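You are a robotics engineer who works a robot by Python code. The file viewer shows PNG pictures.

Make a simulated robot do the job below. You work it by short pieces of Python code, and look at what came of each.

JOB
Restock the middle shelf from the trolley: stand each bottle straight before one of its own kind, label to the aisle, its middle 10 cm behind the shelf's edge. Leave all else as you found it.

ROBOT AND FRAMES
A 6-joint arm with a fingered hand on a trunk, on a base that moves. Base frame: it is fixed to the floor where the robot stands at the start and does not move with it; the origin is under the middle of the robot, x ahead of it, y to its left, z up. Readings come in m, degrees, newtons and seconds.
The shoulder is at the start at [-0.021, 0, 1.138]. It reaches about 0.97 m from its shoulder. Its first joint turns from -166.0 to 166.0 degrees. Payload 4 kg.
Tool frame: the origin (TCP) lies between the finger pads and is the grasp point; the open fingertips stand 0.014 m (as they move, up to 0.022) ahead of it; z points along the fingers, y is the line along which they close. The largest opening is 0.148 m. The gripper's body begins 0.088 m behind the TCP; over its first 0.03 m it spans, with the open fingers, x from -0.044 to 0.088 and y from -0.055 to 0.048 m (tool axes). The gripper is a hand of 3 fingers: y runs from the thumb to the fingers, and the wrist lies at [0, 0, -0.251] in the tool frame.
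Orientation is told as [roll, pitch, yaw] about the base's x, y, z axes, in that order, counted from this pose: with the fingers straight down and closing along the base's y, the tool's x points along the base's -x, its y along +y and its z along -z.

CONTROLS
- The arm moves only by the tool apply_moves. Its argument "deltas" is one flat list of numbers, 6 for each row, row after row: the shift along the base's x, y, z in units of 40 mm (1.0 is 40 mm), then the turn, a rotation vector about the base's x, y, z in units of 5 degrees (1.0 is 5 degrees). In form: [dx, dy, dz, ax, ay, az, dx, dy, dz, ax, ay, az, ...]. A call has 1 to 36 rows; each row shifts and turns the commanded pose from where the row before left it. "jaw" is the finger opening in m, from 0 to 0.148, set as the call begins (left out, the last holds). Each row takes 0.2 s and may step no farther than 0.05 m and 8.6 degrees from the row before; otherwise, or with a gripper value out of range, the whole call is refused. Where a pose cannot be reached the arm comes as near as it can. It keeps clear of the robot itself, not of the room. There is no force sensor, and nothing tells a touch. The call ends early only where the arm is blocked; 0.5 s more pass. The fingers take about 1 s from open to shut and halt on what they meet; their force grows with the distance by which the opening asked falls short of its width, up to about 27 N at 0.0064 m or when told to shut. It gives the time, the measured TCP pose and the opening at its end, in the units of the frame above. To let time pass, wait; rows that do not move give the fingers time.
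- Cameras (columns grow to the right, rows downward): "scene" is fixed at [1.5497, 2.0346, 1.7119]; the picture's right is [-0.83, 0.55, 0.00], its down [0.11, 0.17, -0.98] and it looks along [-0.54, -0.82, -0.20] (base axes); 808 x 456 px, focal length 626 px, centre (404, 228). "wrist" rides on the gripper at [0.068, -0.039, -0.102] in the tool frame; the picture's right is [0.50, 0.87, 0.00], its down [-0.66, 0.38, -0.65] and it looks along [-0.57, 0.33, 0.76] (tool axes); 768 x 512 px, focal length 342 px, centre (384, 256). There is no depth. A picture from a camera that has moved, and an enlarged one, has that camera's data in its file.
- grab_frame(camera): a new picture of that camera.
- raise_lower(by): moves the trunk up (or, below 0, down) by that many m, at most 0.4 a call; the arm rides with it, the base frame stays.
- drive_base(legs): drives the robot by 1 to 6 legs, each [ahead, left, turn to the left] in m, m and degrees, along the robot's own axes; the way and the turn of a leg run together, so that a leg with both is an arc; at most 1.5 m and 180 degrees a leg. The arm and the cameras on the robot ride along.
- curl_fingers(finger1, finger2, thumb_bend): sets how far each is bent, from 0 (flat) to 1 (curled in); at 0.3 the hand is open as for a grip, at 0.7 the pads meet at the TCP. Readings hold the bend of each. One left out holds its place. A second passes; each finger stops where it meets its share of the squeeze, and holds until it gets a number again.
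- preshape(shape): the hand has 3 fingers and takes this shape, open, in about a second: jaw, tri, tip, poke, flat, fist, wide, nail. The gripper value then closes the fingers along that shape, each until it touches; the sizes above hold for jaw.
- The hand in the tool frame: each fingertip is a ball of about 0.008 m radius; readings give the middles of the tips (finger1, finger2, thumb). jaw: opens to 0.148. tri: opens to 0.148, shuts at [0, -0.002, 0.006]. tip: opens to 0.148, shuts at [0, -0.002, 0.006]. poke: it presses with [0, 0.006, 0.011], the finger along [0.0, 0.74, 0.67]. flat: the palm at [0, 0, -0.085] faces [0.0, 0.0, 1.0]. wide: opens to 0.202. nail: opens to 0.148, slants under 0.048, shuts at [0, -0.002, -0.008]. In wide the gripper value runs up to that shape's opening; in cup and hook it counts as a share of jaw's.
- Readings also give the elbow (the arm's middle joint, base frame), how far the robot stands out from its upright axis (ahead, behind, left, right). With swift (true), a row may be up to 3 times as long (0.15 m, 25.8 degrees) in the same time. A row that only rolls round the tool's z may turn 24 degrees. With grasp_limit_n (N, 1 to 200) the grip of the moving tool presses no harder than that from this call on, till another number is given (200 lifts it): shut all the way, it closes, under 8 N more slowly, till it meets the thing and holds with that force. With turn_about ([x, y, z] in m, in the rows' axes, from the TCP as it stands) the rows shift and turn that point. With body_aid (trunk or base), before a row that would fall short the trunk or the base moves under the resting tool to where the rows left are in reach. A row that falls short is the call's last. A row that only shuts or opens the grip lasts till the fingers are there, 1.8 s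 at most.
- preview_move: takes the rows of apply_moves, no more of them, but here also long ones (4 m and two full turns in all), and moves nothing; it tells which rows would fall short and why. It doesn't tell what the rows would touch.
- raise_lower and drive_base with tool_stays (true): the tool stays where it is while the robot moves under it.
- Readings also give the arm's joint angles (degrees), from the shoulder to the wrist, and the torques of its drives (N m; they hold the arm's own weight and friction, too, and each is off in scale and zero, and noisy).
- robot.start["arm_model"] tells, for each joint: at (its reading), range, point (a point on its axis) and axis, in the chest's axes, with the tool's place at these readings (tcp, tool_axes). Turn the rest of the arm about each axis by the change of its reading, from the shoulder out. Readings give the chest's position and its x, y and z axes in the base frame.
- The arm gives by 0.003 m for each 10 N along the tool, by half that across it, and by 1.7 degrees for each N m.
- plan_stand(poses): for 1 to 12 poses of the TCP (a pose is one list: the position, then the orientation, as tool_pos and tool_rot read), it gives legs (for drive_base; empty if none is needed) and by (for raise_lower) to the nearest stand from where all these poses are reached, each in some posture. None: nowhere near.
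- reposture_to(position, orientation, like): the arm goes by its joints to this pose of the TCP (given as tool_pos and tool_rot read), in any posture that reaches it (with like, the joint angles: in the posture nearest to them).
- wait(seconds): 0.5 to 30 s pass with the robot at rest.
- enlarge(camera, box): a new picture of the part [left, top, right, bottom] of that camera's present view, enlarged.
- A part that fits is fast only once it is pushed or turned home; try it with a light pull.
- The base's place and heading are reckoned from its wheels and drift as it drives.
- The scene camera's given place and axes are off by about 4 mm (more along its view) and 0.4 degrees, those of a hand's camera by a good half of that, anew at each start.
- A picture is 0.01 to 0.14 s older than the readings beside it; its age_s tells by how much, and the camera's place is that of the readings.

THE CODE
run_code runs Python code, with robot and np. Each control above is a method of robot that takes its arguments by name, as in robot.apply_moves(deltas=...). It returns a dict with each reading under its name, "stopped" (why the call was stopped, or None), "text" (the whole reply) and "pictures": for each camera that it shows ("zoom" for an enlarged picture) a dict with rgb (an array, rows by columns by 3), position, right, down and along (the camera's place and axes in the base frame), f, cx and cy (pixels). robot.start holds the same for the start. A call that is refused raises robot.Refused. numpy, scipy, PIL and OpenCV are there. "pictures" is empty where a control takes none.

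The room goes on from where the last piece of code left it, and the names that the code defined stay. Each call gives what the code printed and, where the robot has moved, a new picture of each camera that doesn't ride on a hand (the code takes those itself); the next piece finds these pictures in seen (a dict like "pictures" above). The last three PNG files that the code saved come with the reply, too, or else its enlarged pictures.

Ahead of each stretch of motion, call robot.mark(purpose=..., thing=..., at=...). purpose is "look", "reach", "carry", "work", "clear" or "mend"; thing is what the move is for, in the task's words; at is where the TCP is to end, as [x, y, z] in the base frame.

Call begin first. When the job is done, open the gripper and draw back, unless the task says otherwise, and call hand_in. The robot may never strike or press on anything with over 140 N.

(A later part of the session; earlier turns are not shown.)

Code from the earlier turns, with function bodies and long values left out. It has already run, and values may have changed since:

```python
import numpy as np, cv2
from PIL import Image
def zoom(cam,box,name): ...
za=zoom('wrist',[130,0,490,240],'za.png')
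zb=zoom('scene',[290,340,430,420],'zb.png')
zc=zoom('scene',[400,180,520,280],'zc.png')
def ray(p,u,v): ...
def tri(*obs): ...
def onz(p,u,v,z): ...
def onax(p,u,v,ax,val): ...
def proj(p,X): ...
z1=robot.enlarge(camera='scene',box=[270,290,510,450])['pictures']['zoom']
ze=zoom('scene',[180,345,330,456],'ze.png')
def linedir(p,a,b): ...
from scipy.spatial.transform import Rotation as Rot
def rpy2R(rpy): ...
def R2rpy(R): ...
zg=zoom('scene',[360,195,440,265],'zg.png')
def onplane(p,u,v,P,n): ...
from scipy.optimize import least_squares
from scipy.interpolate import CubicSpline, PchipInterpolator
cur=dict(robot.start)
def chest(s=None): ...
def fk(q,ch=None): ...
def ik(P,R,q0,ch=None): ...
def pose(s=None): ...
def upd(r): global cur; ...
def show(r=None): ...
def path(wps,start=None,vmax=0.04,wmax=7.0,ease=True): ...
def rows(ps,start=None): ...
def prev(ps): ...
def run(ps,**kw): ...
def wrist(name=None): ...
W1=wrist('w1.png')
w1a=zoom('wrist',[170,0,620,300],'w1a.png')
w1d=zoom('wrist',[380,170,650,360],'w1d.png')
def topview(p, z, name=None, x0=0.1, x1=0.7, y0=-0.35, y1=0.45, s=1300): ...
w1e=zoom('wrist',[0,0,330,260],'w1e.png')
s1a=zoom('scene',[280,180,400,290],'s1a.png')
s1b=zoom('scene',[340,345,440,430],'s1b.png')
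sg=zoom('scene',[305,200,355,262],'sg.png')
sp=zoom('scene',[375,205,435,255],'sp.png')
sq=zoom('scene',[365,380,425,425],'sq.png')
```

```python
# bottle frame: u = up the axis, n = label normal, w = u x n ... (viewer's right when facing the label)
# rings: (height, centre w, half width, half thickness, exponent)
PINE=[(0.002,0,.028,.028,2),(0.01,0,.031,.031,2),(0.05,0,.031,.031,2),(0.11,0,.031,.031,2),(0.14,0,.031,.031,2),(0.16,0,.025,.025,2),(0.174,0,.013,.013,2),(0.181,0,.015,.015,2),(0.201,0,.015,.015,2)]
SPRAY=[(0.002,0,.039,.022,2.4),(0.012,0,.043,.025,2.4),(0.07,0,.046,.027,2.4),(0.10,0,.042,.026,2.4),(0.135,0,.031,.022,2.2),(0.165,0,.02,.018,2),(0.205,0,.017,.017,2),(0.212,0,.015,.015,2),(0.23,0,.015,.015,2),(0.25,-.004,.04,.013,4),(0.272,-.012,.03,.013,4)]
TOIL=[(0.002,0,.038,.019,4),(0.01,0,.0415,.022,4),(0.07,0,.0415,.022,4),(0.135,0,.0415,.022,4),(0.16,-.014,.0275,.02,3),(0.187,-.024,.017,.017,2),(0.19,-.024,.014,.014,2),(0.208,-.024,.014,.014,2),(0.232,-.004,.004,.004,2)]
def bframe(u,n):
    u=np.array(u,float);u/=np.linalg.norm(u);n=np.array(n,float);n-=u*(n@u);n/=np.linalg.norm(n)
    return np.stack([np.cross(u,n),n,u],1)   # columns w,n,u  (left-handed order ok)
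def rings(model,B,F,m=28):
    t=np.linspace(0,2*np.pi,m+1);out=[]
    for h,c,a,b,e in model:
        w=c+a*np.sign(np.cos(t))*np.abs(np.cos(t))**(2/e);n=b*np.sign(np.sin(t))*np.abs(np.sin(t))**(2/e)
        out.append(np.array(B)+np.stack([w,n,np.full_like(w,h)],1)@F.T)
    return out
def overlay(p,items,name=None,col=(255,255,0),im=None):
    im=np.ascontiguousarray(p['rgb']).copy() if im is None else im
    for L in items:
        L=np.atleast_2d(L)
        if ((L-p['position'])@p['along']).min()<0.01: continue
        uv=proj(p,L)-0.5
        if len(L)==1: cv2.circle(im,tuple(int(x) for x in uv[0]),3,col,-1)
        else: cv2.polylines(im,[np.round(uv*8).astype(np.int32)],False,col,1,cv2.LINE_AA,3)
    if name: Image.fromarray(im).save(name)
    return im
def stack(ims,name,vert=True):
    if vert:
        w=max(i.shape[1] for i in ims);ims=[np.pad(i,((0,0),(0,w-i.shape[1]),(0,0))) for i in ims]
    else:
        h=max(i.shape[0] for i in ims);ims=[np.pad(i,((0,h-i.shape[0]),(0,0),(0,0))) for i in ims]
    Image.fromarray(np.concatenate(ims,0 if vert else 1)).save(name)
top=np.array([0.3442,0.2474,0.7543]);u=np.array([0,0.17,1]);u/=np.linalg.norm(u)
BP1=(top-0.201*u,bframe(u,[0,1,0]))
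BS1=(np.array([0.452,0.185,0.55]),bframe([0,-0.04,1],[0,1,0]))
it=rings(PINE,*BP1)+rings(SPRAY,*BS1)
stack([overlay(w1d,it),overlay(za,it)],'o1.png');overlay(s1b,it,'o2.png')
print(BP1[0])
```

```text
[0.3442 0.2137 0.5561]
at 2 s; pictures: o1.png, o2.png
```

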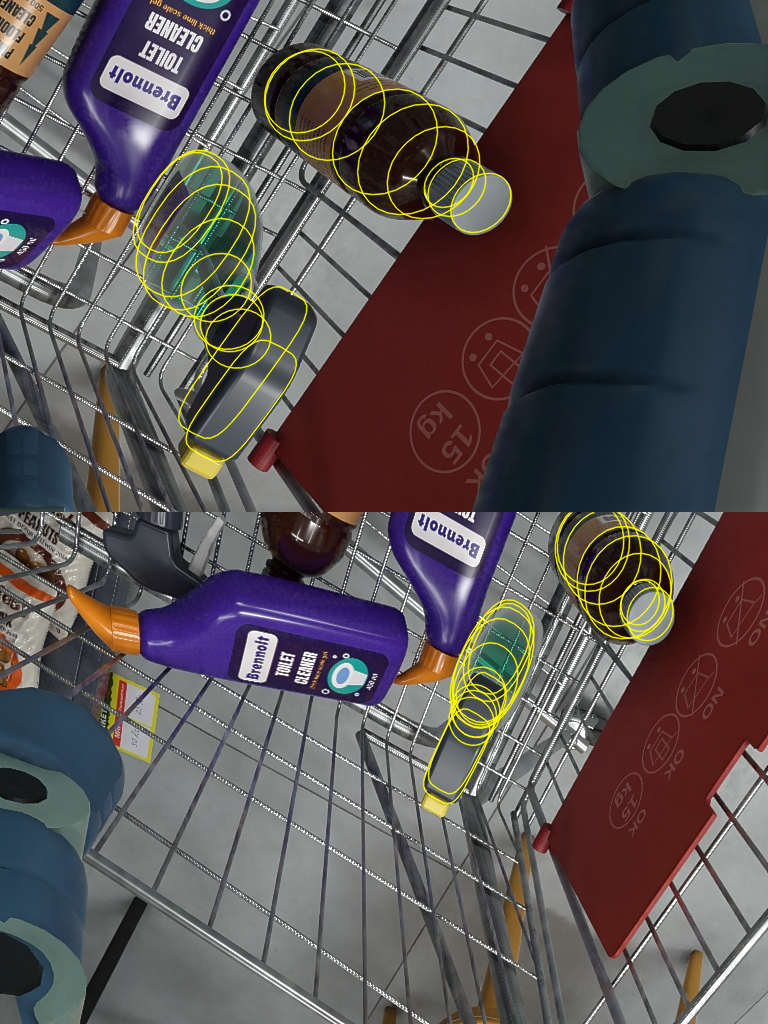

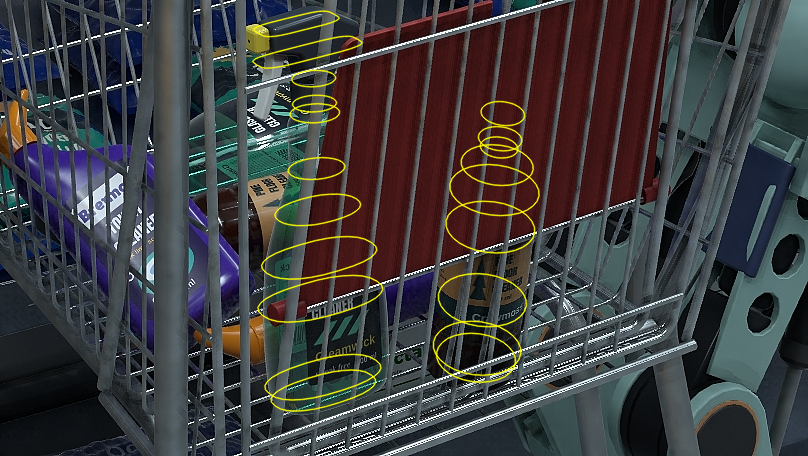

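```python
w1h=zoom('wrist',[245,185,425,305],'w1h.png')
w1i=zoom('wrist',[330,105,560,270],'w1i.png')
zt=zoom('scene',[310,355,385,405],'zt.png')
```

```text
at 2 s; pictures: w1h.png, w1i.png, zt.png
```

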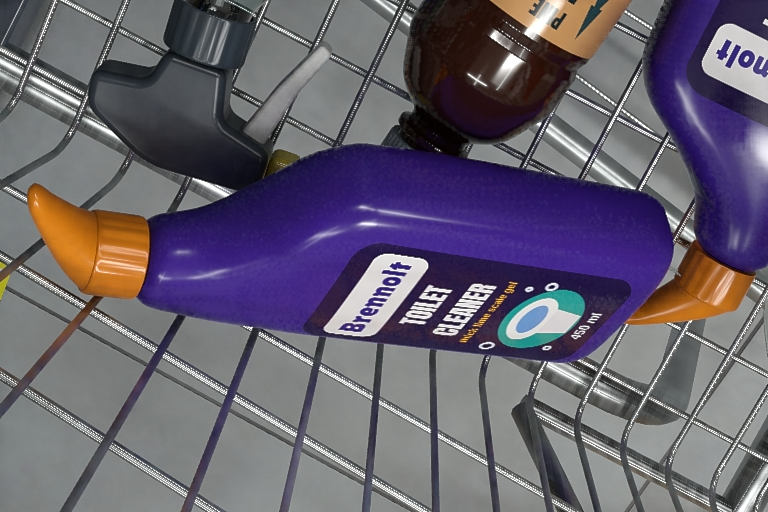

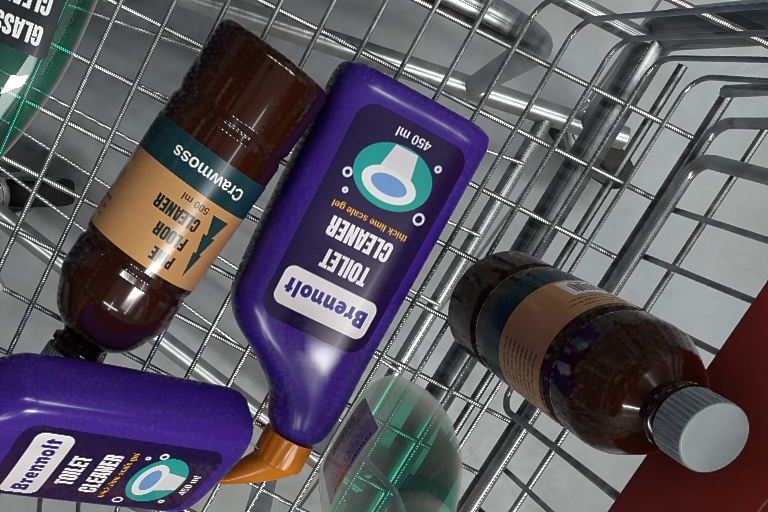

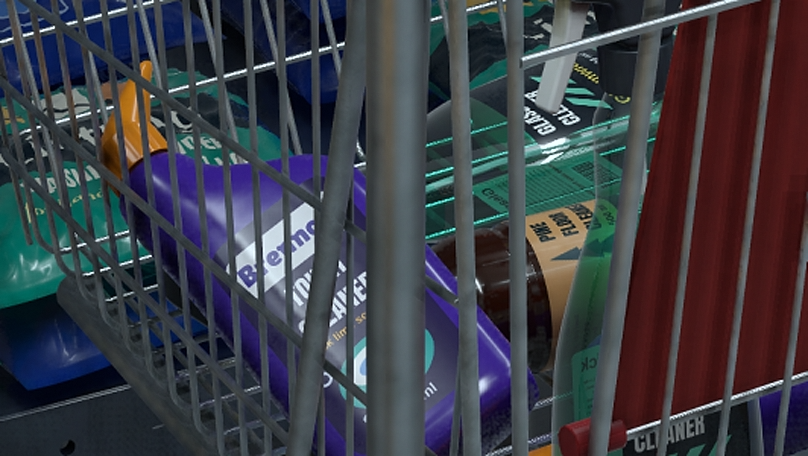

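```python
f1={'B':[(w1h,350,328),(za,254,165),(zt,248,278)],'ring':[(w1h,486,346),(za,311,181),(zt,327,379)],'4':[(w1h,576,336),(za,371,178)],
    't':[(w1h,402,268),(za,261,128)],'ring2':[(w1h,552,286),(za,349,139)],'tip':[(w1h,35,186),(za,70,77),(zt,146,65)]}
for k,o in f1.items(): print(k,tri(*o))
f2={'B':[(w1i,360,320),(za,474,37)],'ring':[(w1i,419,219)],'4':[(w1i,427,146)],'t':[(w1i,289,283),(za,421,14)],'ring2':[(w1i,347,172)],'tip':[(w1i,222,481),(za,397,168),(zb,355,385)]}
for k,o in f2.items(): print(k,tri(*o) if len(o)>1 else onz(*o[0],0.602))
keys=list(f1)
def mkF(rv): return Rot.from_rotvec(rv).as_matrix()
F2=bframe([1,0,0],[0,0,1]);B2=np.array([0.275,0.098,0.58]);print(np.linalg.det(F2))
F1=bframe([0.3,-0.9,0.3],[0.7,0.3,0.6]);B1=np.array([0.5,0.1,0.6])
def unpack(x):
    A=(B2+np.array([0,0,x[0]]),mkF(x[1:4])@F2);Bq=(B1+x[4:7],mkF(x[7:10])@F1)
    pts={k:np.array([x[10+2*i],0.0 if k=='tip' else x[22],x[11+2*i]]) for i,k in enumerate(keys)}
    return A,Bq,pts
def res(x):
    A,Bq,pts=unpack(x);r=[]
    for (Bb,Ff),ff in ((A,f2),(Bq,f1)):
        for k in keys:
            X=Bb+Ff@pts[k]
            for p,u_,v_ in ff[k]:
                o,d=ray(p,u_,v_);r+=list(np.cross(X-o,d)*1000)
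    r+=[x[3]*1000,(x[22]-0.022)*300]
    return r
x0=np.zeros(23);x0[10:22]=[-.03,.115,-.03,.06,-.01,.02,.03,.115,.03,.05,0,.23];x0[22]=.022
s=least_squares(res,x0);BT2,BT1,TP=unpack(s.x);print(np.abs(s.fun).max(),BT2,BT1,TP)
it=rings(TOIL,*BT1)+rings(TOIL,*BT2)
stack([overlay(w1h,it),overlay(w1i,it)],'o1.png');stack([overlay(za,it),overlay(zt,it)],'o2.png')
```

```text
B (array([0.5504, 0.0153, 0.6401]), [0.0016, 0.0011, 0.0014])
ring (array([0.5426, 0.0632, 0.6145]), [0.0032, 0.0084, 0.0053])
4 (array([0.5271, 0.0993, 0.5923]), [0.001, 0.001])
t (array([0.5115, 0.0189, 0.6669]), [0.0012, 0.0012])
ring2 (array([0.5002, 0.075 , 0.6256]), [0.0015, 0.0015])
tip (array([ 0.5387, -0.1018,  0.6904]), [0.0014, 0.0019, 0.001])
B (array([0.3892, 0.1321, 0.601 ]), [0.0001, 0.0001])
ring [0.3289 0.1299 0.602 ]
4 [0.2964 0.1132 0.602 ]
t (array([0.3943, 0.0896, 0.5977]), [0.0028, 0.0028])
ring2 [0.3275 0.0845 0.602 ]
tip (array([0.5126, 0.1165, 0.5812]), [0.0017, 0.0009, 0.0012])
-1.0
6.767846702092045 (array([0.275 , 0.098 , 0.5804]), array([[-0.0003, -0.0085,  1.    ],
       [-0.9967,  0.081 ,  0.0003],
       [ 0.081 ,  0.9967,  0.0085]])) (array([0.4995, 0.1052, 0.5785]), array([[-0.8925,  0.4406,  0.0962],
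       [ 0.1499,  0.4911, -0.8581],
       [ 0.4254,  0.7514,  0.5044]])) {'B': array([-0.0321,  0.025 ,  0.1137]), 'ring': array([-0.0299,  0.025 ,  0.0571]), '4': array([-0.0127,  0.025 ,  0.0205]), 't': array([0.0105, 0.025 , 0.1181]), 'ring2': array([0.0179, 0.025 , 0.0526]), 'tip': array([-0.0184,  0.    ,  0.2377])}
at 2 s; pictures: o1.png, o2.png
```

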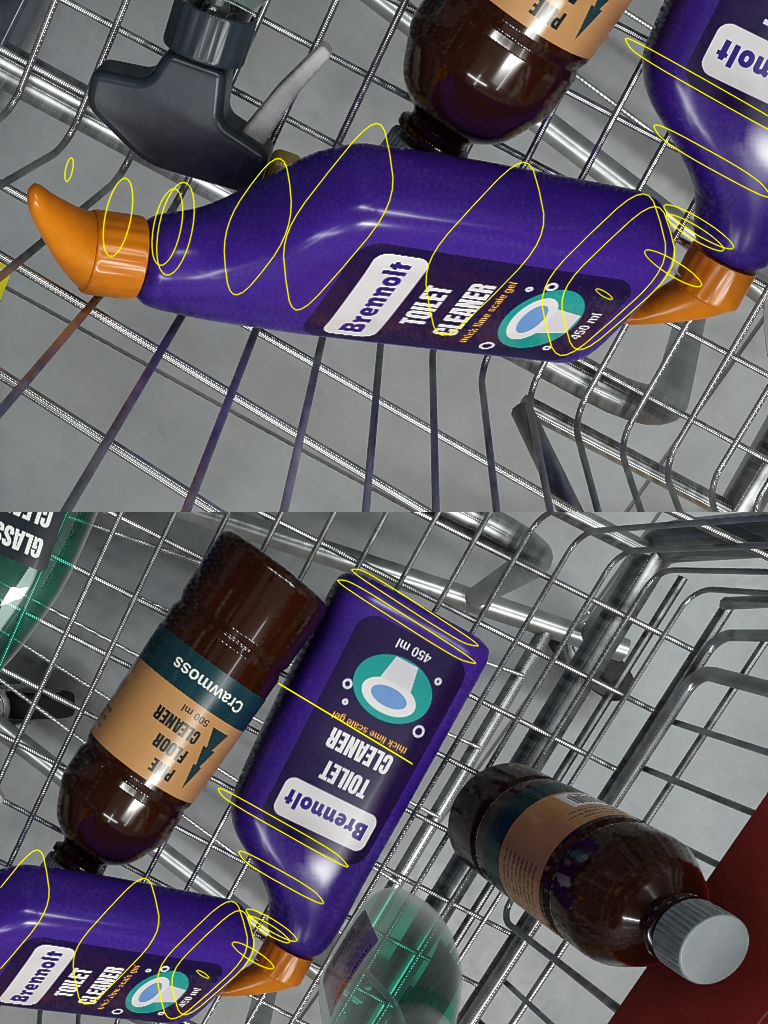

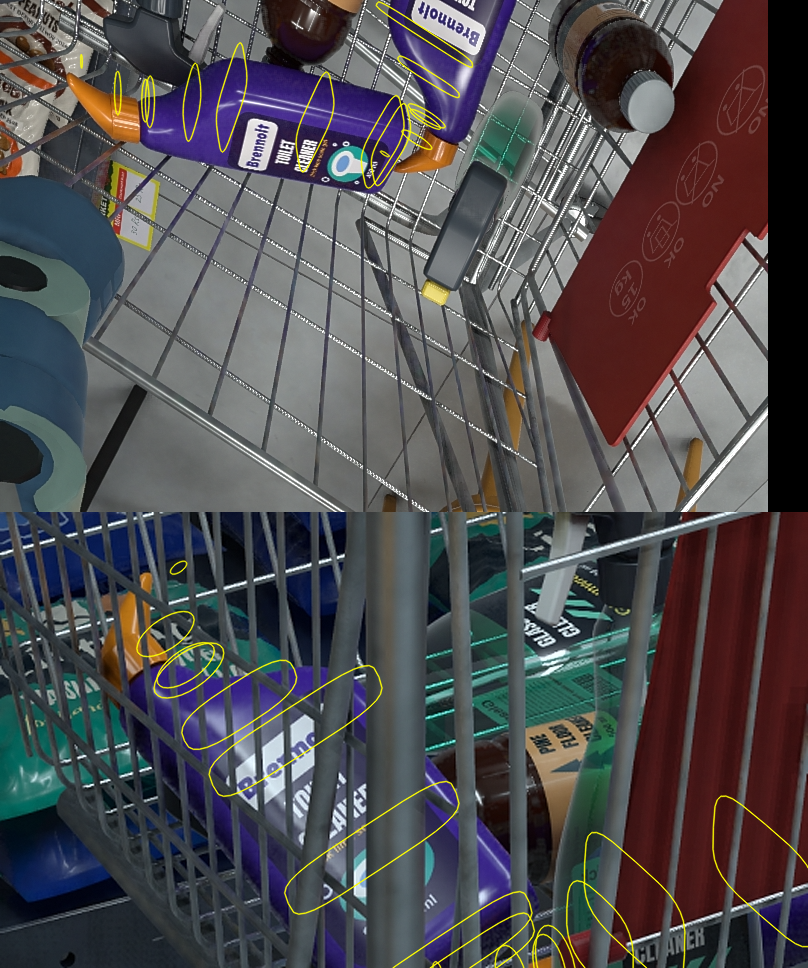

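```python
def line2(p1,a1,b1,p2,a2,b2):
    n1=np.cross(ray(p1,*a1)[1],ray(p1,*b1)[1]);n2=np.cross(ray(p2,*a2)[1],ray(p2,*b2)[1])
    out=[]
    for z in (0.6,0.7,0.8):
        A=np.array([n1[:2],n2[:2]]);b=np.array([n1@p1['position']-n1[2]*z,n2@p2['position']-n2[2]*z]);out.append(np.r_[np.linalg.solve(A,b),z])
    return np.array(out).ravel()
A_=[((128,145),(60,200)),((165,158),(110,232)),((208,168),(95,335)),((247,175),(155,370)),((282,182),(213,413)),((310,187),(265,450)),((340,192),(317,482)),((362,230),(365,510)),((390,230),(420,512))]
B_=[((100,298),(0,415)),((180,317),(62,512)),((253,330),(185,512)),((322,338),(283,512)),((378,345),(365,512)),((433,350),(437,512)),((485,370),(498,512)),((535,410),(550,512)),((580,430),(600,512))]
for a_,b_ in zip(A_,B_): print(line2(za,*a_,w1h,*b_))
w1j=zoom('wrist',[170,220,470,440],'w1j.png')
topview(W1,0.57,'top.png',x0=0.1,x1=0.7);
```

```text
[ 0.5806 -0.0746  0.6     0.5933 -0.0742  0.7     0.606  -0.0739  0.8   ]
[ 0.5608 -0.046   0.6     0.592  -0.0427  0.7     0.6232 -0.0394  0.8   ]
[ 0.5743 -0.0213  0.6     0.5837 -0.0118  0.7     0.5931 -0.0023  0.8   ]
[0.5735 0.0059 0.6    0.5852 0.0185 0.7    0.597  0.0311 0.8   ]
[0.5805 0.0336 0.6    0.5916 0.0501 0.7    0.6027 0.0667 0.8   ]
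[0.5749 0.0583 0.6    0.5885 0.0785 0.7    0.602  0.0987 0.8   ]
[0.5802 0.0884 0.6    0.5972 0.1117 0.7    0.6143 0.135  0.8   ]
[0.5771 0.1112 0.6    0.6016 0.1411 0.7    0.6261 0.1709 0.8   ]
[0.5914 0.1491 0.6    0.6134 0.1829 0.7    0.6354 0.2168 0.8   ]
at 2 s; pictures: w1j.png, top.png
```

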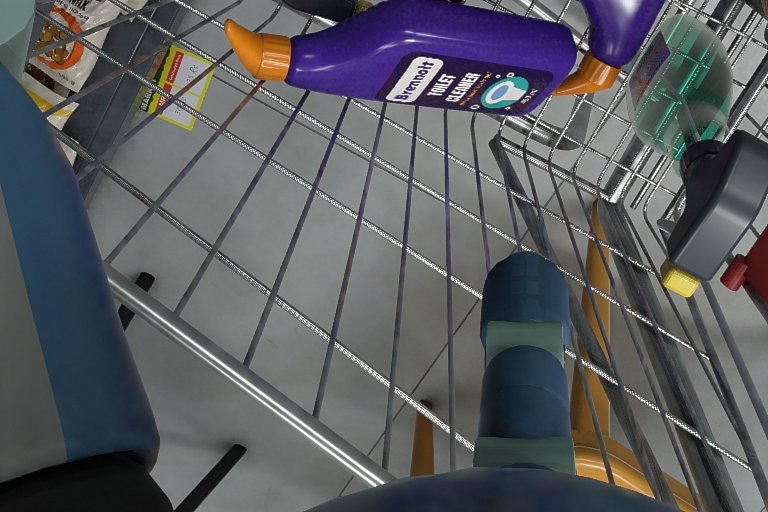

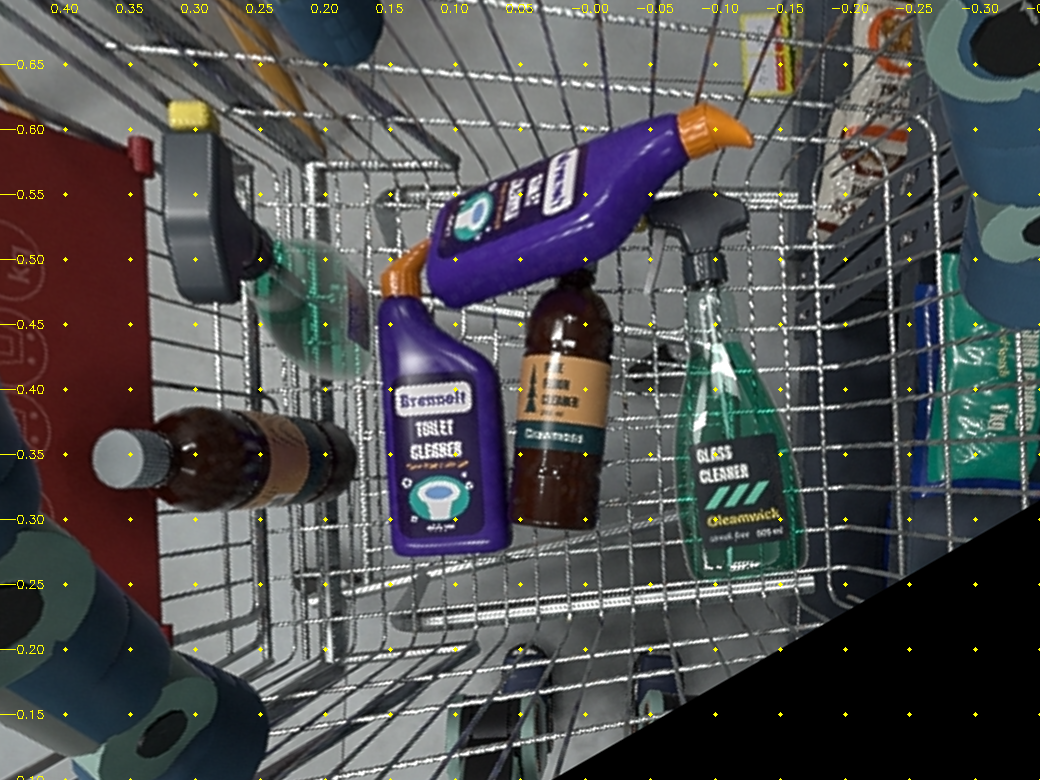

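```python
from scipy.spatial import cKDTree
def rotax(ax,deg): 
    ax=np.array(ax,float);return Rot.from_rotvec(ax/np.linalg.norm(ax)*np.radians(deg)).as_matrix()
TOIL=[(0.002,0,.038,.02,4),(0.01,0,.041,.023,4),(0.07,0,.041,.024,4),(0.132,0,.041,.024,4),(0.16,-.015,.026,.02,3),(0.187,-.024,.017,.017,2),(0.19,-.024,.0145,.0145,2),(0.208,-.024,.0145,.0145,2),(0.236,-.004,.003,.003,2)]
PINE=[(0.002,0,.029,.029,2),(0.01,0,.032,.032,2),(0.05,0,.032,.032,2),(0.11,0,.032,.032,2),(0.14,0,.032,.032,2),(0.16,0,.026,.026,2),(0.175,0,.013,.013,2),(0.183,0,.015,.015,2),(0.203,0,.015,.015,2)]
SPRAY=[(0.002,0,.039,.022,2.4),(0.012,0,.043,.025,2.4),(0.07,0,.046,.027,2.4),(0.10,0,.042,.026,2.4),(0.135,0,.031,.022,2.2),(0.167,0,.02,.018,2),(0.208,0,.017,.017,2),(0.215,0,.015,.015,2),(0.235,0,.015,.015,2),(0.255,-.004,.042,.014,4),(0.278,-.018,.035,.014,4)]
def fixT(B):
    b,F=B;F=rotax(F[:,1],3.5)@F
    return b+F@np.array([-0.002,0.001,0]),F
BT1b,BT2b=fixT(BT1),fixT(BT2)
top=np.array([0.3442,0.2474,0.7543]);u=np.array([0,0.21,1]);u/=np.linalg.norm(u)
BOT={'P1':[PINE,top-0.203*u,bframe(u,[0,1,0])],'S1':[SPRAY,np.array([0.448,0.189,0.548]),bframe([0,-0.05,1],[0,1,0])],
 'T1':[TOIL,*BT1b],'T2':[TOIL,*BT2b],
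 'P2':[PINE,np.array([0.295,0.024,0.596]),bframe([1,-0.085,0],[0,0,1])],
 'S2':[SPRAY,np.array([0.257,-0.119,0.601]),bframe([1,0.16,0],[0,0.08,1])]}
it=sum([rings(*b) for b in BOT.values()],[])
stack([overlay(w1a,it),overlay(za,it)],'o1.png');overlay(s1b,it,'o2.png')
a=np.radians(-2.4);SX=np.array([np.cos(a),np.sin(a),0]);SN=np.array([-np.sin(a),np.cos(a),0]);SP=np.array([0.483,-0.32,0])
for nm,(pp,uv) in dict(tagL=(s1a,(322,96)),tagR=(s1a,(435,82)),tag2L=(zc,(374,47)),tag2R=(zc,(469,42)),midL=(s1a,(222,401)),midR=(zc,(505,298)),upb=(s1a,(207,47)),postL=(s1a,(213,300)),postR=(zc,(565,300))).items():
    print(nm,onplane(pp,*uv,SP,SN))
```

```text
tagL [ 0.41   -0.3169  1.2905]
tagR [ 0.2835 -0.3116  1.2945]
tag2L [-0.2727 -0.2883  1.2946]
tag2R [-0.3962 -0.2831  1.2909]
midL [ 0.528  -0.3219  0.9887]
midR [-0.4533 -0.2808  1.0053]
upb [ 0.5304 -0.322   1.3494]
postL [ 0.5337 -0.3221  1.0944]
postR [-0.5375 -0.2772  0.9928]
at 2 s; pictures: o1.png, o2.png
```

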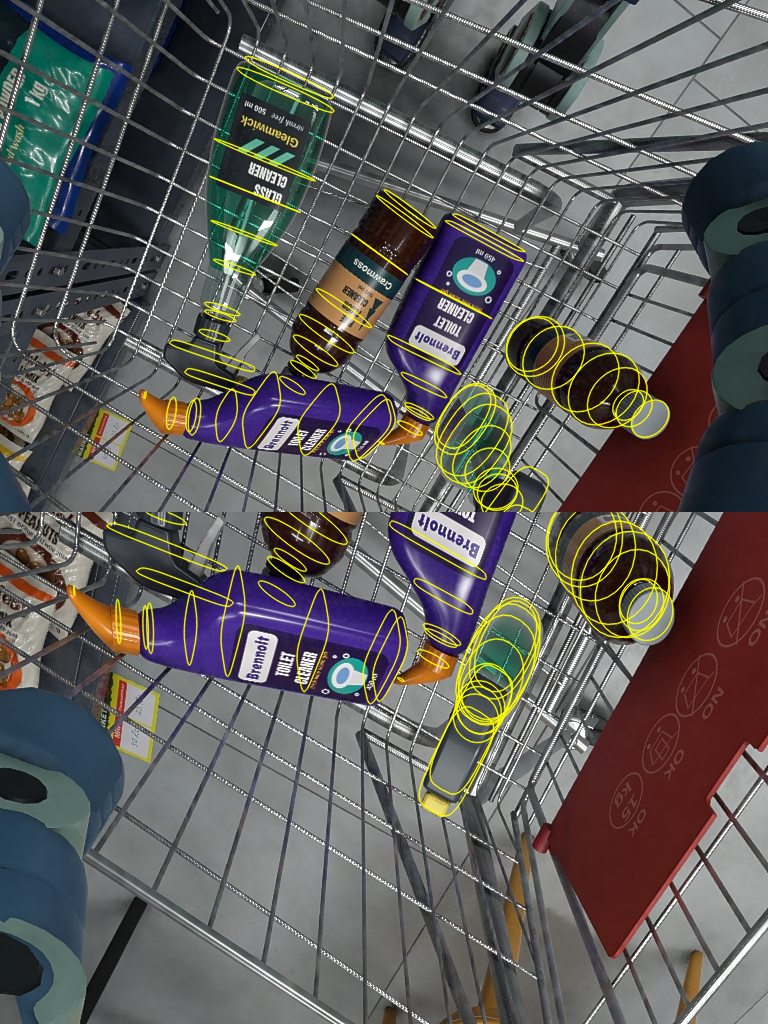

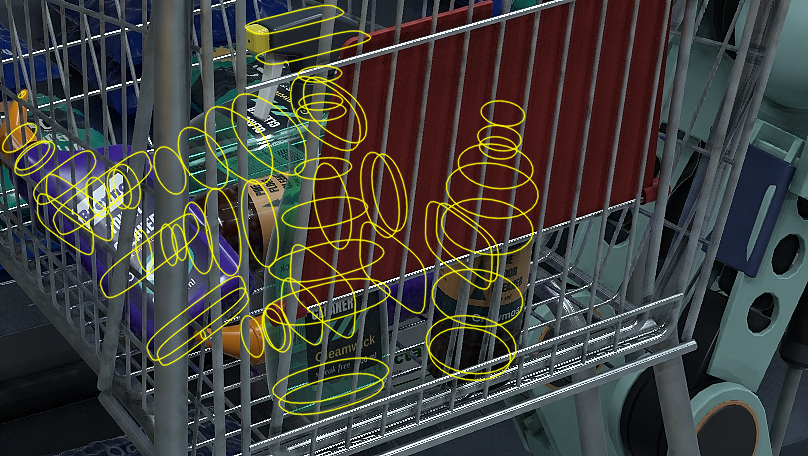

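```python
def quad(a,b,c,d,s=0.006):
    a,b,c,d=map(lambda v:np.array(v,float),(a,b,c,d))
    n=int(max(np.linalg.norm(b-a),np.linalg.norm(c-d))/s)+2;m=int(max(np.linalg.norm(d-a),np.linalg.norm(c-b))/s)+2
    U,V=np.meshgrid(np.linspace(0,1,n),np.linspace(0,1,m));U=U.reshape(-1,1);V=V.reshape(-1,1)
    return (a*(1-U)+b*U)*(1-V)+(d*(1-U)+c*U)*V
def seg(a,b,s=0.005):
    a=np.array(a,float);b=np.array(b,float);return a+np.linspace(0,1,int(np.linalg.norm(b-a)/s)+2)[:,None]*(b-a)
def cloud(model,B,F,s=0.004):
    M=np.array(model,float);hs=np.arange(M[0,0],M[-1,0]+1e-6,s)
    mm=[tuple([h]+[np.interp(h,M[:,0],M[:,k]) for k in range(1,5)]) for h in hs]
    for k in (0.25,0.5,0.75):
        for e in (M[0],M[-1]): mm.append((e[0],e[1],e[2]*k,e[3]*k,e[4]))
    return np.concatenate(rings(mm,B,F,m=56))
def shelfpt(x,depth,z): # x along shelf (base x approx), depth behind the edge
    return SP+SX*(x-SP[0])/SX[0]-SN*depth+np.array([0,0,z])
ZS=0.997
ENV={}
def build_env(off=np.zeros(3)):
    fl=lambda y:0.556-0.085*(y-0.1)
    FF,FN,BF,BN=[0.555,-0.18,fl(-.18)],[0.225,-0.18,fl(-.18)],[0.583,0.235,fl(.235)],[0.185,0.235,fl(.235)]
    rFF,rFN,rBF,rBN=[0.583,-0.289,0.817],[0.205,-0.289,0.817],[0.642,0.334,0.95],[0.122,0.326,0.95]
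    E={'floor':(quad(FF,FN,BN,BF,0.004),0),'far':(quad(FF,BF,rBF,rFF),0.003),'near':(quad(FN,BN,rBN,rFN),0.005),'front':(quad(FF,FN,rFN,rFF),0.004),
       'back':(quad([0.583,0.25,0.545],[0.185,0.25,0.545],rBN,rBF),0.004),
       'handle':(np.concatenate([seg([0.10,0.436,1.03],[0.66,0.448,1.03]),seg(rBF,[0.64,0.448,1.03]),seg(rBN,[0.118,0.436,1.03])]),0.02)}
    sp=shelfpt
    E['shelf']=(np.concatenate([quad(sp(-0.55,0,ZS),sp(1.2,0,ZS),sp(1.2,0.4,ZS),sp(-0.55,0.4,ZS),0.008),quad(sp(-0.55,0,ZS),sp(1.2,0,ZS),sp(1.2,0,ZS-0.09),sp(-0.55,0,ZS-0.09))]),0)
    E['upper']=(np.concatenate([quad(sp(-0.55,0,1.35),sp(1.2,0,1.35),sp(1.2,0.4,1.35),sp(-0.55,0.4,1.35),0.01),quad(sp(-0.55,0,1.35),sp(1.2,0,1.35),sp(1.2,0,1.8),sp(-0.55,0,1.8),0.01)]),0)
    E['tags']=(np.concatenate([quad(sp(a_,0,1.29),sp(b_,0,1.29),sp(b_,0,1.36),sp(a_,0,1.36)) for a_,b_ in ((0.283,0.41),(-0.396,-0.272))]),0)
    E['posts']=(np.concatenate([quad(sp(a_,0,0),sp(b_,0,0),sp(b_,0,1.8),sp(a_,0,1.8),0.01) for a_,b_ in ((0.53,0.65),(-0.58,-0.52))]),0)
    for k,(pts,r) in E.items(): ENV[k]=(cKDTree(pts+off),r)
    for k,b in BOT.items(): ENV[k]=(cKDTree(cloud(*b)+off),0)
UP=np.array([0,0,1.])
for k,m,xy in (('g1',SPRAY,(0.377,-0.60)),('g2',SPRAY,(0.24,-0.59)),('p1',PINE,(0.06,-0.548)),('p2',PINE,(-0.076,-0.55)),('t1',TOIL,(-0.273,-0.55)),('t2',TOIL,(-0.41,-0.545))):
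    BOT[k]=[m,np.array([*xy,ZS]),bframe(UP,SN)]
build_env()
FD=np.array([[0.866,0.5],[-0.866,0.5],[0,-1.]])
def fingerpts(rho,i):
    zt=-0.086+np.sqrt(0.101**2-(rho-0.04)**2)-(0.004*max(0,(0.045-rho)/0.037))
    pl=np.array([[0.04,-0.086],[0.04+0.49*(rho-0.04)+0.005,-0.086+0.47*(zt+0.086)],[0.04+0.82*(rho-0.04)+0.003,-0.086+0.82*(zt+0.086)],[rho,zt]])
    P=np.concatenate([seg(np.r_[pl[k],0],np.r_[pl[k+1],0],0.008)[:,:2] for k in range(3)])
    return np.c_[P[:,:1]*FD[i],P[:,1]]
def handspheres(rho):
    rho=np.broadcast_to(rho,3);S={}
    for i,n in enumerate(('f1','f2','th')):
        P=fingerpts(rho[i],i);r=np.full(len(P),0.0115);r[-2:]=0.0095;S[n]=(P,r)
    pal=[[*(0.03*FD[i]),z] for i in range(3) for z in (-0.105,-0.118)]+[[0,0,-0.115]]
    S['palm']=(np.array(pal),np.array([0.024]*6+[0.032]))
    S['cam']=(np.array([[0.068,-0.039,-0.112],[0.055,-0.03,-0.135]]),np.array([0.024,0.022]))
    S['wrist']=(np.array([[0,0,-0.15],[0,0,-0.175],[0,0,-0.205],[0,0,-0.251]]),np.array([0.035,0.036,0.046,0.054]))
    return S
def spheres(P,R,q,rho,ch=None,held=None):
    S={k:(P+p@R.T,r) for k,(p,r) in handspheres(rho).items()}
    if q is not None:
        _,_,J=fk(q,ch)
        fa=np.concatenate([seg(J[3],J[4],0.02),seg(J[4],J[5],0.02)]);S['fore']=(fa,np.full(len(fa),0.047))
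        ua=seg(J[1],J[3],0.02);S['upperarm']=(ua,np.full(len(ua),0.06))
    if held is not None: S['held']=(P+held@R.T,np.zeros(len(held)))
    return S
def clear(S,skip=(),lim=0.05):
    out={}
    for e,(T,re) in ENV.items():
        if e in skip: continue
        for k,(p,r) in S.items():
            d=(T.query(p,distance_upper_bound=lim+0.08)[0]-r-re).min()
            if d<lim: out[k+'-'+e]=round(float(d),3)
    return dict(sorted(out.items(),key=lambda kv:kv[1]))
def toolR(z,x):
    z=np.array(z,float);z/=np.linalg.norm(z);x=np.array(x,float);x-=z*(x@z);x/=np.linalg.norm(x)
    return np.stack([x,np.cross(z,x),z],1)
def hd(heading,down): 
    h,d=np.radians([heading,down]);return np.array([np.cos(h)*np.cos(d),np.sin(h)*np.cos(d),-np.sin(d)])
def iks(P,R,ch=None,n=24):
    rs=np.random.RandomState(0);sol=[]
    cp,_=ch or chest();W=P-0.251*R[:,2]-cp;q1=-np.degrees(np.arctan2(W[1],W[0]))
    for q5 in (-100,0,100):
        for q6 in (-60,60):
            for q7 in (-110,0,110):
                q,e=ik(P,R,[q1,30,0,100,q5,q6,q7],ch)
                if e<1 and not any(np.abs(q-s).max()<2 for s in sol): sol.append(q)
    return sol
b=BOT['P1'];u=b[2][:,2]
for heading in (90,75,65,55):
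  for down in (20,30):
    for h in (0.085,0.10):
      R=toolR(hd(heading,down),u);P=b[1]+u*h+R@np.array([0,0.0,-0.004])+R[:,1]*0.008
      q,e=ik(P,R,[0,60,0,110,-90,-70,0])
      print(heading,down,h,round(e,1),q.round(),list(clear(spheres(P,R,q,[0.082,0.082,0.065]),lim=0.03).items())[:7])
```

```text
90 20 0.085 0.0 [  2.  87.   0.  92. -90. -70.  84.] [('f2-S1', 0.001), ('f2-T2', 0.002), ('f1-P1', 0.006), ('f2-P1', 0.008), ('th-P1', 0.013), ('f2-floor', 0.014), ('f1-back', 0.019)]
90 20 0.1 0.0 [  2.  85.   0.  95. -89. -70.  83.] [('f2-S1', 0.001), ('f2-P1', 0.008), ('f1-P1', 0.011), ('th-P1', 0.013), ('f2-T2', 0.014), ('f1-back', 0.018), ('th-back', 0.023)]
90 30 0.085 0.0 [ -0.  81.   0.  99. -86. -60.  82.] [('f2-S1', 0.001), ('f1-P1', 0.005), ('f2-T2', 0.006), ('f1-back', 0.007), ('f2-P1', 0.012), ('th-P1', 0.013), ('f2-floor', 0.018)]
90 30 0.1 0.0 [ -1.  79.   0. 101. -85. -60.  82.] [('f2-S1', 0.0), ('f1-back', 0.007), ('f1-P1', 0.01), ('f2-P1', 0.012), ('th-P1', 0.013), ('f2-T2', 0.018), ('th-back', 0.023)]
75 20 0.085 0.0 [  2.  88.   0. 101. -72. -75.  71.] [('f2-T2', -0.002), ('f2-S1', 0.005), ('f1-P1', 0.006), ('f2-P1', 0.008), ('th-back', 0.009), ('th-P1', 0.013), ('f2-floor', 0.016)]
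75 20 0.1 0.0 [  1.  86.   0. 104. -71. -75.  70.] [('f2-S1', 0.005), ('f2-P1', 0.008), ('th-back', 0.009), ('f1-P1', 0.011), ('f2-T2', 0.011), ('th-P1', 0.013)]
75 30 0.085 0.0 [ -1.  82.   0. 108. -66. -65.  70.] [('f2-T2', 0.002), ('f1-P1', 0.005), ('f2-S1', 0.009), ('th-back', 0.01), ('f2-P1', 0.012), ('th-P1', 0.013), ('f1-back', 0.018)]
75 30 0.1 0.0 [ -2.  80.   0. 110. -65. -66.  70.] [('f2-S1', 0.007), ('th-back', 0.01), ('f1-P1', 0.01), ('f2-P1', 0.012), ('th-P1', 0.013), ('f2-T2', 0.013), ('f1-back', 0.018)]
65 20 0.085 0.0 [ -1.  89.   0. 106. -59. -81.  64.] [('f2-T2', -0.003), ('th-back', 0.001), ('wrist-near', 0.004), ('f1-P1', 0.006), ('f2-P1', 0.008), ('f2-S1', 0.01), ('fore-near', 0.012)]
65 20 0.1 0.0 [ -1.  87.   0. 109. -58. -81.  64.] [('th-back', 0.001), ('wrist-near', 0.007), ('f2-P1', 0.008), ('f2-S1', 0.009), ('f2-T2', 0.01), ('f1-P1', 0.011), ('th-P1', 0.013)]
65 30 0.085 0.0 [ -4.  83.   0. 112. -53. -72.  64.] [('f2-T2', -0.001), ('th-back', 0.002), ('f1-P1', 0.005), ('f2-P1', 0.012), ('th-P1', 0.013), ('f2-S1', 0.016), ('wrist-near', 0.019)]
65 30 0.1 0.0 [ -4.  81.   0. 115. -52. -72.  64.] [('th-back', 0.002), ('f1-P1', 0.009), ('f2-T2', 0.01), ('f2-P1', 0.012), ('th-P1', 0.013), ('f2-S1', 0.014), ('wrist-near', 0.022)]
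55 20 0.085 0.0 [ -5.  91.   0. 111. -46. -89.  61.] [('wrist-near', -0.03), ('fore-near', -0.022), ('th-back', -0.006), ('f2-T2', -0.003), ('f1-P1', 0.006), ('f2-P1', 0.009), ('th-P1', 0.013)]
55 20 0.1 0.0 [ -5.  89.   0. 113. -45. -89.  61.] [('wrist-near', -0.027), ('fore-near', -0.02), ('th-back', -0.007), ('f2-P1', 0.008), ('f2-T2', 0.009), ('f1-P1', 0.011), ('th-P1', 0.013)]
55 30 0.085 0.0 [ -8.  85.   0. 116. -40. -79.  62.] [('wrist-near', -0.012), ('th-back', -0.006), ('fore-near', -0.005), ('f2-T2', -0.002), ('f1-P1', 0.004), ('f2-P1', 0.013), ('th-P1', 0.013)]
55 30 0.1 0.0 [ -8.  82.   0. 119. -39. -80.  62.] [('wrist-near', -0.01), ('th-back', -0.005), ('fore-near', -0.003), ('f2-T2', 0.008), ('f1-P1', 0.009), ('f2-P1', 0.013), ('th-P1', 0.013)]
at 2 s; pictures: none, as the robot has not moved
```

```python
def jpath(qs,ch=None,vmax=0.04,wmax=7.0,jmax=12.0,ease=True):
    "smooth joint-space path through joint waypoints -> list of (P,R,q)"
    qs=np.array(qs,float);F=[fk(q,ch) for q in qs];s=[0]
    for i in range(1,len(qs)):
        ang=np.degrees(Rot.from_matrix(F[i][1]@F[i-1][1].T).magnitude())
        s.append(s[-1]+max(np.linalg.norm(F[i][0]-F[i-1][0])/vmax,ang/wmax,np.abs(qs[i]-qs[i-1]).max()/jmax,1e-3))
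    f=PchipInterpolator(s,qs);ss=np.linspace(0,s[-1],240);QQ=f(ss);FF=[fk(q,ch) for q in QQ]
    pp=np.array([x[0] for x in FF]);rr=Rot.from_matrix(np.array([x[1] for x in FF]))
    dl=np.max([np.linalg.norm(np.diff(pp,axis=0),axis=1)/vmax,np.degrees((rr[1:]*rr[:-1].inv()).magnitude())/wmax,np.abs(np.diff(QQ,axis=0)).max(1)/jmax],0)+1e-9
    L=np.r_[0,np.cumsum(dl)];n=max(int(np.ceil(L[-1]+(1 if ease else 0))),1);w=np.ones(n)
    if ease and n>2: w[0]=.6;w[-1]=.4
    si=np.interp(np.cumsum(w)/w.sum()*L[-1],L,ss)
    return [(*fk(f(x),ch)[:2],f(x)) for x in si]
def check(ps,rho,q0=None,skip=(),held=None,ch=None,lim=0.04,verbose=False):
    q=np.array(cur['joint angles'] if q0 is None else q0,float);worst={};mj=0;me=0
    for i,x in enumerate(ps):
        P,R=x[:2];qn,e=ik(P,R,x[2] if len(x)>2 else q,ch);mj=max(mj,np.abs(qn-q).max());me=max(me,e);q=qn
        c=clear(spheres(P,R,q,rho,ch,held),skip,lim)
        if verbose: print(i,P.round(3),q.round(),round(e,1),list(c.items())[:3])
        for k,v in c.items():
            if k not in worst or v<worst[k][0]: worst[k]=(v,i)
    print(len(ps),'rows; end q',q.round(1),'max joint step',round(mj,1),'ik err',round(me,1),sorted(worst.items(),key=lambda kv:kv[1][0])[:9]);return q
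def rows(ps,start=None):
    P,R=start or pose();out=[]
    for x in ps:
        p,r=x[:2];out.append(np.r_[(p-P)/0.04,np.degrees(Rot.from_matrix(r@R.T).as_rotvec())/5]);P,R=p,r
    return np.array(out)
b=BOT['P1'];u=b[2][:,2]
Rg=toolR(hd(73,21),u);Pg=b[1]+u*0.094+Rg@np.array([0,0.016,-0.003])
qg,e=ik(Pg,Rg,[0,80,0,110,-70,-70,70]);print(Pg,qg,clear(spheres(Pg,Rg,qg,0.0705),lim=0.035))
Ppre=Pg-Rg[:,2]*0.085+np.array([0.01,0,0.03]);qpre,e=ik(Ppre,Rg,qg);print(Ppre,qpre,clear(spheres(Ppre,Rg,qpre,0.0705),lim=0.045))
Rm=toolR(hd(62,45),u);Pm=np.array([0.365,0.05,0.82]);qm,e=ik(Pm,Rm,qpre);print(qm)
qc=np.array(cur['joint angles'],float)
pj=jpath([qc,qm,qpre]);check(pj,0.0705,verbose=True)
r=robot.preview_move(deltas=[float(x) for x in rows(pj)[:36].ravel()]);print({k:v for k,v in r.items() if k!='pictures'})
```

```text
[0.3588 0.218  0.6496] [  0.8698  85.9172   0.     103.6615 -68.7044 -74.3958  70.1709] {'f2-S1': 0.002, 'th-back': 0.009, 'f1-P1': 0.009, 'f2-P1': 0.009, 'th-P1': 0.01, 'f2-T2': 0.011, 'f1-back': 0.028, 'f1-S1': 0.033, 'f2-floor': 0.034, 'palm-T2': 0.035}
[0.3456 0.1421 0.7101] [ 13.6085  77.0821   0.     113.8041 -80.695  -72.5613  68.2425] {'wrist-near': 0.032, 'f1-S1': 0.036, 'f2-T2': 0.038, 'fore-near': 0.039}
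[ 18.5088  44.3247   0.     134.4484 -76.0275 -48.1929  76.8194]
0 [0.37  0.006 1.039] [ -7.  17.   0. 107. -10.  70. -73.] 0.0 []
1 [ 0.37  -0.011  1.029] [ -6.  17.   0. 109. -13.  67. -67.] 0.0 []
2 [ 0.369 -0.029  1.02 ] [ -4.  17.   0. 110. -15.  64. -60.] 0.0 []
3 [ 0.369 -0.046  1.011] [ -3.  17.   0. 112. -17.  61. -53.] 0.0 []
4 [ 0.368 -0.062  1.002] [ -1.  17.   0. 114. -20.  58. -46.] 0.0 []
5 [ 0.367 -0.078  0.993] [ -0.  17.   0. 116. -22.  55. -39.] 0.0 []
6 [ 0.367 -0.093  0.983] [  1.  17.   0. 117. -25.  52. -31.] 0.0 []
7 [ 0.367 -0.107  0.974] [  3.  18.   0. 119. -28.  48. -24.] 0.0 []
8 [ 0.367 -0.12   0.964] [  4.  18.   0. 121. -31.  44. -16.] 0.0 []
9 [ 0.367 -0.131  0.953] [  6.  19.   0. 123. -34.  39.  -7.] 0.0 []
10 [ 0.369 -0.14   0.942] [  7.  19.   0. 124. -37.  35.   1.] 0.0 []
11 [ 0.37  -0.147  0.93 ] [  9.  20.   0. 126. -40.  30.  10.] 0.0 []
12 [ 0.373 -0.15   0.918] [ 10.  21.   0. 128. -43.  25.  18.] 0.0 []
13 [ 0.376 -0.149  0.905] [ 12.  22.   0. 129. -47.  19.  27.] 0.0 []
14 [ 0.379 -0.144  0.891] [ 13.  23.   0. 130. -50.  13.  35.] 0.0 []
15 [ 0.383 -0.134  0.878] [ 14.  25.   0. 131. -54.   7.  43.] 0.0 []
16 [ 0.386 -0.12   0.865] [ 15.  26.   0. 132. -57.   0.  51.] 0.0 []
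17 [ 0.388 -0.103  0.853] [ 16.  28.   0. 133. -61.  -7.  57.] 0.0 []
18 [ 0.388 -0.082  0.842] [ 17.  30.   0. 134. -64. -13.  63.] 0.0 []
19 [ 0.388 -0.058  0.833] [ 18.  33.   0. 134. -67. -20.  68.] 0.0 []
20 [ 0.385 -0.033  0.827] [ 18.  35.   0. 134. -69. -27.  72.] 0.0 []
21 [ 0.381 -0.007  0.822] [ 18.  38.   0. 134. -72. -33.  74.] 0.0 []
22 [0.375 0.019 0.82 ] [ 18.  41.   0. 134. -74. -40.  76.] 0.0 []
23 [0.367 0.044 0.82 ] [ 19.  44.   0. 134. -76. -47.  77.] 0.0 []
24 [0.362 0.068 0.814] [ 18.  48.   0. 133. -77. -53.  76.] 0.0 []
25 [0.363 0.092 0.788] [ 17.  56.   0. 128. -79. -60.  75.] 0.0 []
26 [0.36  0.114 0.755] [ 16.  65.   0. 122. -80. -65.  72.] 0.0 [('f1-S1', 0.02)]
27 [0.351 0.134 0.722] [ 14.  74.   0. 116. -80. -70.  70.] 0.0 [('f1-S1', 0.025), ('wrist-near', 0.038)]
28 [0.346 0.142 0.71 ] [ 14.  77.   0. 114. -81. -73.  68.] 0.0 [('wrist-near', 0.032), ('f1-S1', 0.036), ('f2-T2', 0.038)]
29 rows; end q [ 13.6  77.1   0.  113.8 -80.7 -72.6  68.2] max joint step 8.9 ik err 0.0 [('f1-S1', (0.02, 26)), ('wrist-near', (0.032, 28)), ('f2-T2', (0.038, 28)), ('fore-near', (0.039, 28))]
{'stopped': None, 'text': "would fall short: row 18 (row 18: the arm can't take that pose from this posture; short by 0.022 m and 7.0 degrees; another posture of the arm reaches the last pose; with body_aid the robot looks for a place from which the rows are in reach)\nfingertips at the last pose, as now bent (base frame): [[0.39, 0.162, 0.776], [0.383, 0.111, 0.644], [0.268, 0.17, 0.703]]", 'would fall short': "row 18 (row 18: the arm can't take that pose from this posture; short by 0.022 m and 7.0 degrees; another posture of the arm reaches the last pose; with body_aid the robot looks for a place from which the rows are in reach)", 'fingertips at the last pose, as now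 bent (base frame)': [[0.39, 0.162, 0.776], [0.383, 0.111, 0.644], [0.268, 0.17, 0.703]]}
at 2 s; pictures: scene
```

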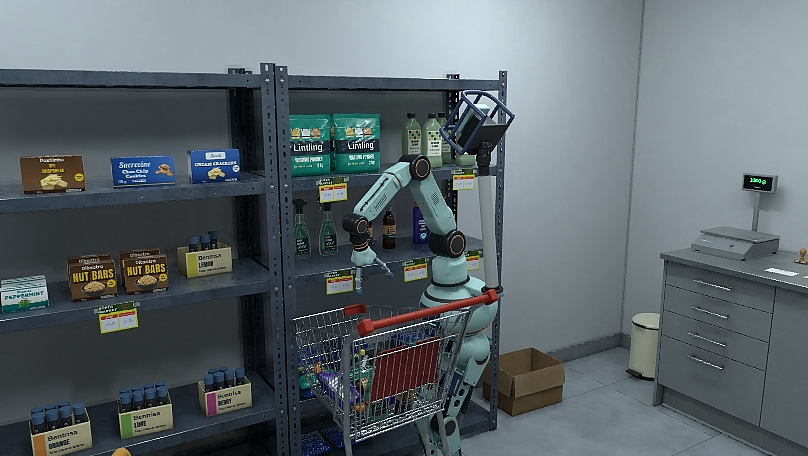

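```python
b=BOT['P1'];u=b[2][:,2];best=[]
for heading in (66,70,74):
  for down in (21,25,29):
    for h in (0.092,0.098):
      for oy in (0.011,0.014):
        R=toolR(hd(heading,down),u)
        t2=fingerpts(0.054,1)[-1]
        # lower finger's tip level with the bottle's axis
        nrm=R[:,2]-u*(R[:,2]@u);nrm/=np.linalg.norm(nrm)
        P=b[1]+u*h+R[:,1]*oy;P=P-nrm*((P+R@t2-b[1])@nrm-0.001)
        q,e=ik(P,R,qg);c=clear(spheres(P,R,q,0.069),lim=0.03)
        best.append((min(c.values()),heading,down,h,oy,list(c.items())[:6],P,R,q))
best.sort(key=lambda x:-x[0])
for x in best[:8]: print(x[:6])
```

```text
(0.006, 70, 21, 0.092, 0.014, [('f1-P1', 0.006), ('f2-S1', 0.006), ('f2-P1', 0.007), ('th-back', 0.008), ('f2-T2', 0.009), ('th-P1', 0.01)])
(0.006, 70, 21, 0.098, 0.014, [('f2-S1', 0.006), ('th-back', 0.007), ('f2-P1', 0.007), ('f1-P1', 0.008), ('th-P1', 0.01), ('f2-T2', 0.014)])
(0.005, 70, 25, 0.092, 0.014, [('th-back', 0.005), ('f1-P1', 0.005), ('f2-S1', 0.006), ('f2-P1', 0.007), ('th-P1', 0.01), ('f2-T2', 0.012)])
(0.005, 70, 25, 0.098, 0.014, [('th-back', 0.005), ('f2-S1', 0.006), ('f1-P1', 0.007), ('f2-P1', 0.007), ('th-P1', 0.01), ('f2-T2', 0.017)])
(0.005, 74, 21, 0.092, 0.014, [('f2-S1', 0.005), ('f1-P1', 0.006), ('f2-P1', 0.007), ('f2-T2', 0.009), ('th-P1', 0.01), ('th-back', 0.011)])
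(0.005, 74, 21, 0.098, 0.014, [('f2-S1', 0.005), ('f2-P1', 0.007), ('f1-P1', 0.008), ('th-P1', 0.01), ('th-back', 0.011), ('f2-T2', 0.015)])
(0.005, 74, 25, 0.092, 0.014, [('f2-S1', 0.005), ('f1-P1', 0.006), ('f2-P1', 0.007), ('th-back', 0.008), ('th-P1', 0.01), ('f2-T2', 0.012)])
(0.005, 74, 25, 0.098, 0.014, [('f2-S1', 0.005), ('f1-P1', 0.007), ('f2-P1', 0.007), ('th-back', 0.008), ('th-P1', 0.01), ('f2-T2', 0.018)])
at 2 s; pictures: none, as the robot has not moved
```

```python
def p1grasp(b,heading=70,down=22,h=0.096,oy=0.014,deep=0.001):
    u=b[2][:,2];R=toolR(hd(heading,down),u);t2=fingerpts(0.054,1)[-1]
    nrm=R[:,2]-u*(R[:,2]@u);nrm/=np.linalg.norm(nrm)
    P=b[1]+u*h+R[:,1]*oy;return P-nrm*((P+R@t2-b[1])@nrm-deep),R
Pg,Rg=p1grasp(BOT['P1']);qg,_=ik(Pg,Rg,qg)
Rpre=toolR(hd(72,27),u);Ppre=Pg-Rg[:,2]*0.085+np.array([0.008,0,0.035]);qpre,e=ik(Ppre,Rpre,qg);print(Ppre,qpre)
def jlin(q0,q1,n=30,ch=None): return [(*fk(q,ch)[:2],q) for q in np.linspace(q0,q1,n+1)[1:]]
check(jlin(qc,qpre),0.082,verbose=True,lim=0.06);
```

```text
[0.3372 0.1432 0.7181] [ 12.0193  72.4869   0.     120.0907 -75.5321 -67.8685  65.6425]
0 [0.384 0.006 1.024] [ -7.  19.   0. 106. -11.  67. -73.] 0.0 []
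1 [ 0.398 -0.003  1.004] [ -7.  20.   0. 107. -14.  62. -68.] 0.0 []
2 [ 0.411 -0.012  0.985] [ -6.  22.   0. 107. -16.  58. -63.] 0.0 []
3 [ 0.423 -0.02   0.965] [ -5.  24.   0. 108. -18.  53. -58.] 0.0 []
4 [ 0.434 -0.028  0.947] [ -5.  26.   0. 108. -20.  48. -53.] 0.0 []
5 [ 0.445 -0.033  0.928] [ -4.  28.   0. 109. -22.  44. -49.] 0.0 []
6 [ 0.454 -0.038  0.91 ] [ -3.  30.   0. 109. -25.  39. -44.] 0.0 []
7 [ 0.463 -0.042  0.892] [ -3.  32.   0. 110. -27.  34. -39.] 0.0 [('f2-far', 0.052)]
8 [ 0.47  -0.044  0.874] [ -2.  33.   0. 110. -29.  30. -34.] 0.0 [('f2-far', 0.041)]
9 [ 0.476 -0.044  0.857] [ -1.  35.   0. 110. -31.  25. -30.] 0.0 [('f2-far', 0.033)]
10 [ 0.481 -0.043  0.84 ] [ -1.  37.   0. 111. -34.  20. -25.] 0.0 [('f2-far', 0.027)]
11 [ 0.485 -0.041  0.823] [  0.  39.   0. 111. -36.  16. -20.] 0.0 [('f2-far', 0.022)]
12 [ 0.487 -0.037  0.807] [  1.  41.   0. 112. -38.  11. -15.] 0.0 [('f2-far', 0.018)]
13 [ 0.488 -0.032  0.791] [  1.  43.   0. 112. -40.   6. -11.] 0.0 [('f2-far', 0.017)]
14 [ 0.487 -0.026  0.776] [  2.  45.   0. 113. -42.   2.  -6.] 0.0 [('f2-far', 0.017)]
15 [ 0.485 -0.018  0.762] [  3.  46.   0. 113. -45.  -3.  -1.] 0.0 [('f2-far', 0.018)]
16 [ 0.481 -0.009  0.749] [  3.  48.   0. 114. -47.  -7.   4.] 0.0 [('f2-far', 0.022)]
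17 [0.476 0.001 0.736] [  4.  50.   0. 114. -49. -12.   8.] 0.0 [('f2-far', 0.027)]
18 [0.47  0.012 0.725] [  5.  52.   0. 115. -51. -17.  13.] 0.0 [('f2-far', 0.033), ('f2-T1', 0.057)]
19 [0.462 0.024 0.716] [  5.  54.   0. 115. -53. -21.  18.] 0.0 [('f2-far', 0.041), ('f2-T1', 0.044), ('th-P2', 0.045)]
20 [0.452 0.036 0.708] [  6.  56.   0. 116. -56. -26.  23.] 0.0 [('f2-T1', 0.03), ('th-P2', 0.031), ('f1-S1', 0.038)]
21 [0.442 0.049 0.701] [  7.  58.   0. 116. -58. -31.  28.] 0.0 [('f2-T1', 0.017), ('th-P2', 0.023), ('f1-S1', 0.028)]
22 [0.431 0.062 0.697] [  7.  59.   0. 117. -60. -35.  32.] 0.0 [('f2-T1', 0.008), ('f1-S1', 0.019), ('th-P2', 0.024)]
23 [0.418 0.075 0.694] [  8.  61.   0. 117. -62. -40.  37.] 0.0 [('f2-T1', 0.01), ('f1-S1', 0.012), ('th-P2', 0.032)]
24 [0.405 0.088 0.693] [  9.  63.   0. 118. -64. -45.  42.] 0.0 [('f1-S1', 0.01), ('f2-T1', 0.018), ('th-T2', 0.039)]
25 [0.392 0.1   0.694] [  9.  65.   0. 118. -67. -49.  47.] 0.0 [('f1-S1', 0.012), ('f2-T1', 0.03), ('f2-P2', 0.036)]
26 [0.378 0.112 0.697] [ 10.  67.   0. 119. -69. -54.  51.] 0.0 [('f1-S1', 0.017), ('f2-P2', 0.037), ('f2-T1', 0.045)]
27 [0.364 0.124 0.702] [ 11.  69.   0. 119. -71. -59.  56.] 0.0 [('f1-S1', 0.025), ('f2-T2', 0.039), ('f2-P2', 0.043)]
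28 [0.351 0.134 0.709] [ 11.  71.   0. 120. -73. -63.  61.] 0.0 [('f1-S1', 0.026), ('f2-T2', 0.037), ('wrist-near', 0.043)]
29 [0.337 0.143 0.718] [ 12.  72.   0. 120. -76. -68.  66.] 0.0 [('f1-S1', 0.025), ('wrist-near', 0.028), ('fore-near', 0.035)]
30 rows; end q [ 12.   72.5   0.  120.1 -75.5 -67.9  65.6] max joint step 4.8 ik err 0.0 [('f2-T1', (0.008, 22)), ('f1-S1', (0.01, 24)), ('f2-far', (0.017, 13)), ('th-P2', (0.023, 21)), ('wrist-near', (0.028, 29)), ('fore-near', (0.035, 29)), ('f2-P2', (0.036, 25)), ('f2-T2', (0.037, 28)), ('th-T2', (0.039, 24))]
at 2 s; pictures: none, as the robot has not moved
```

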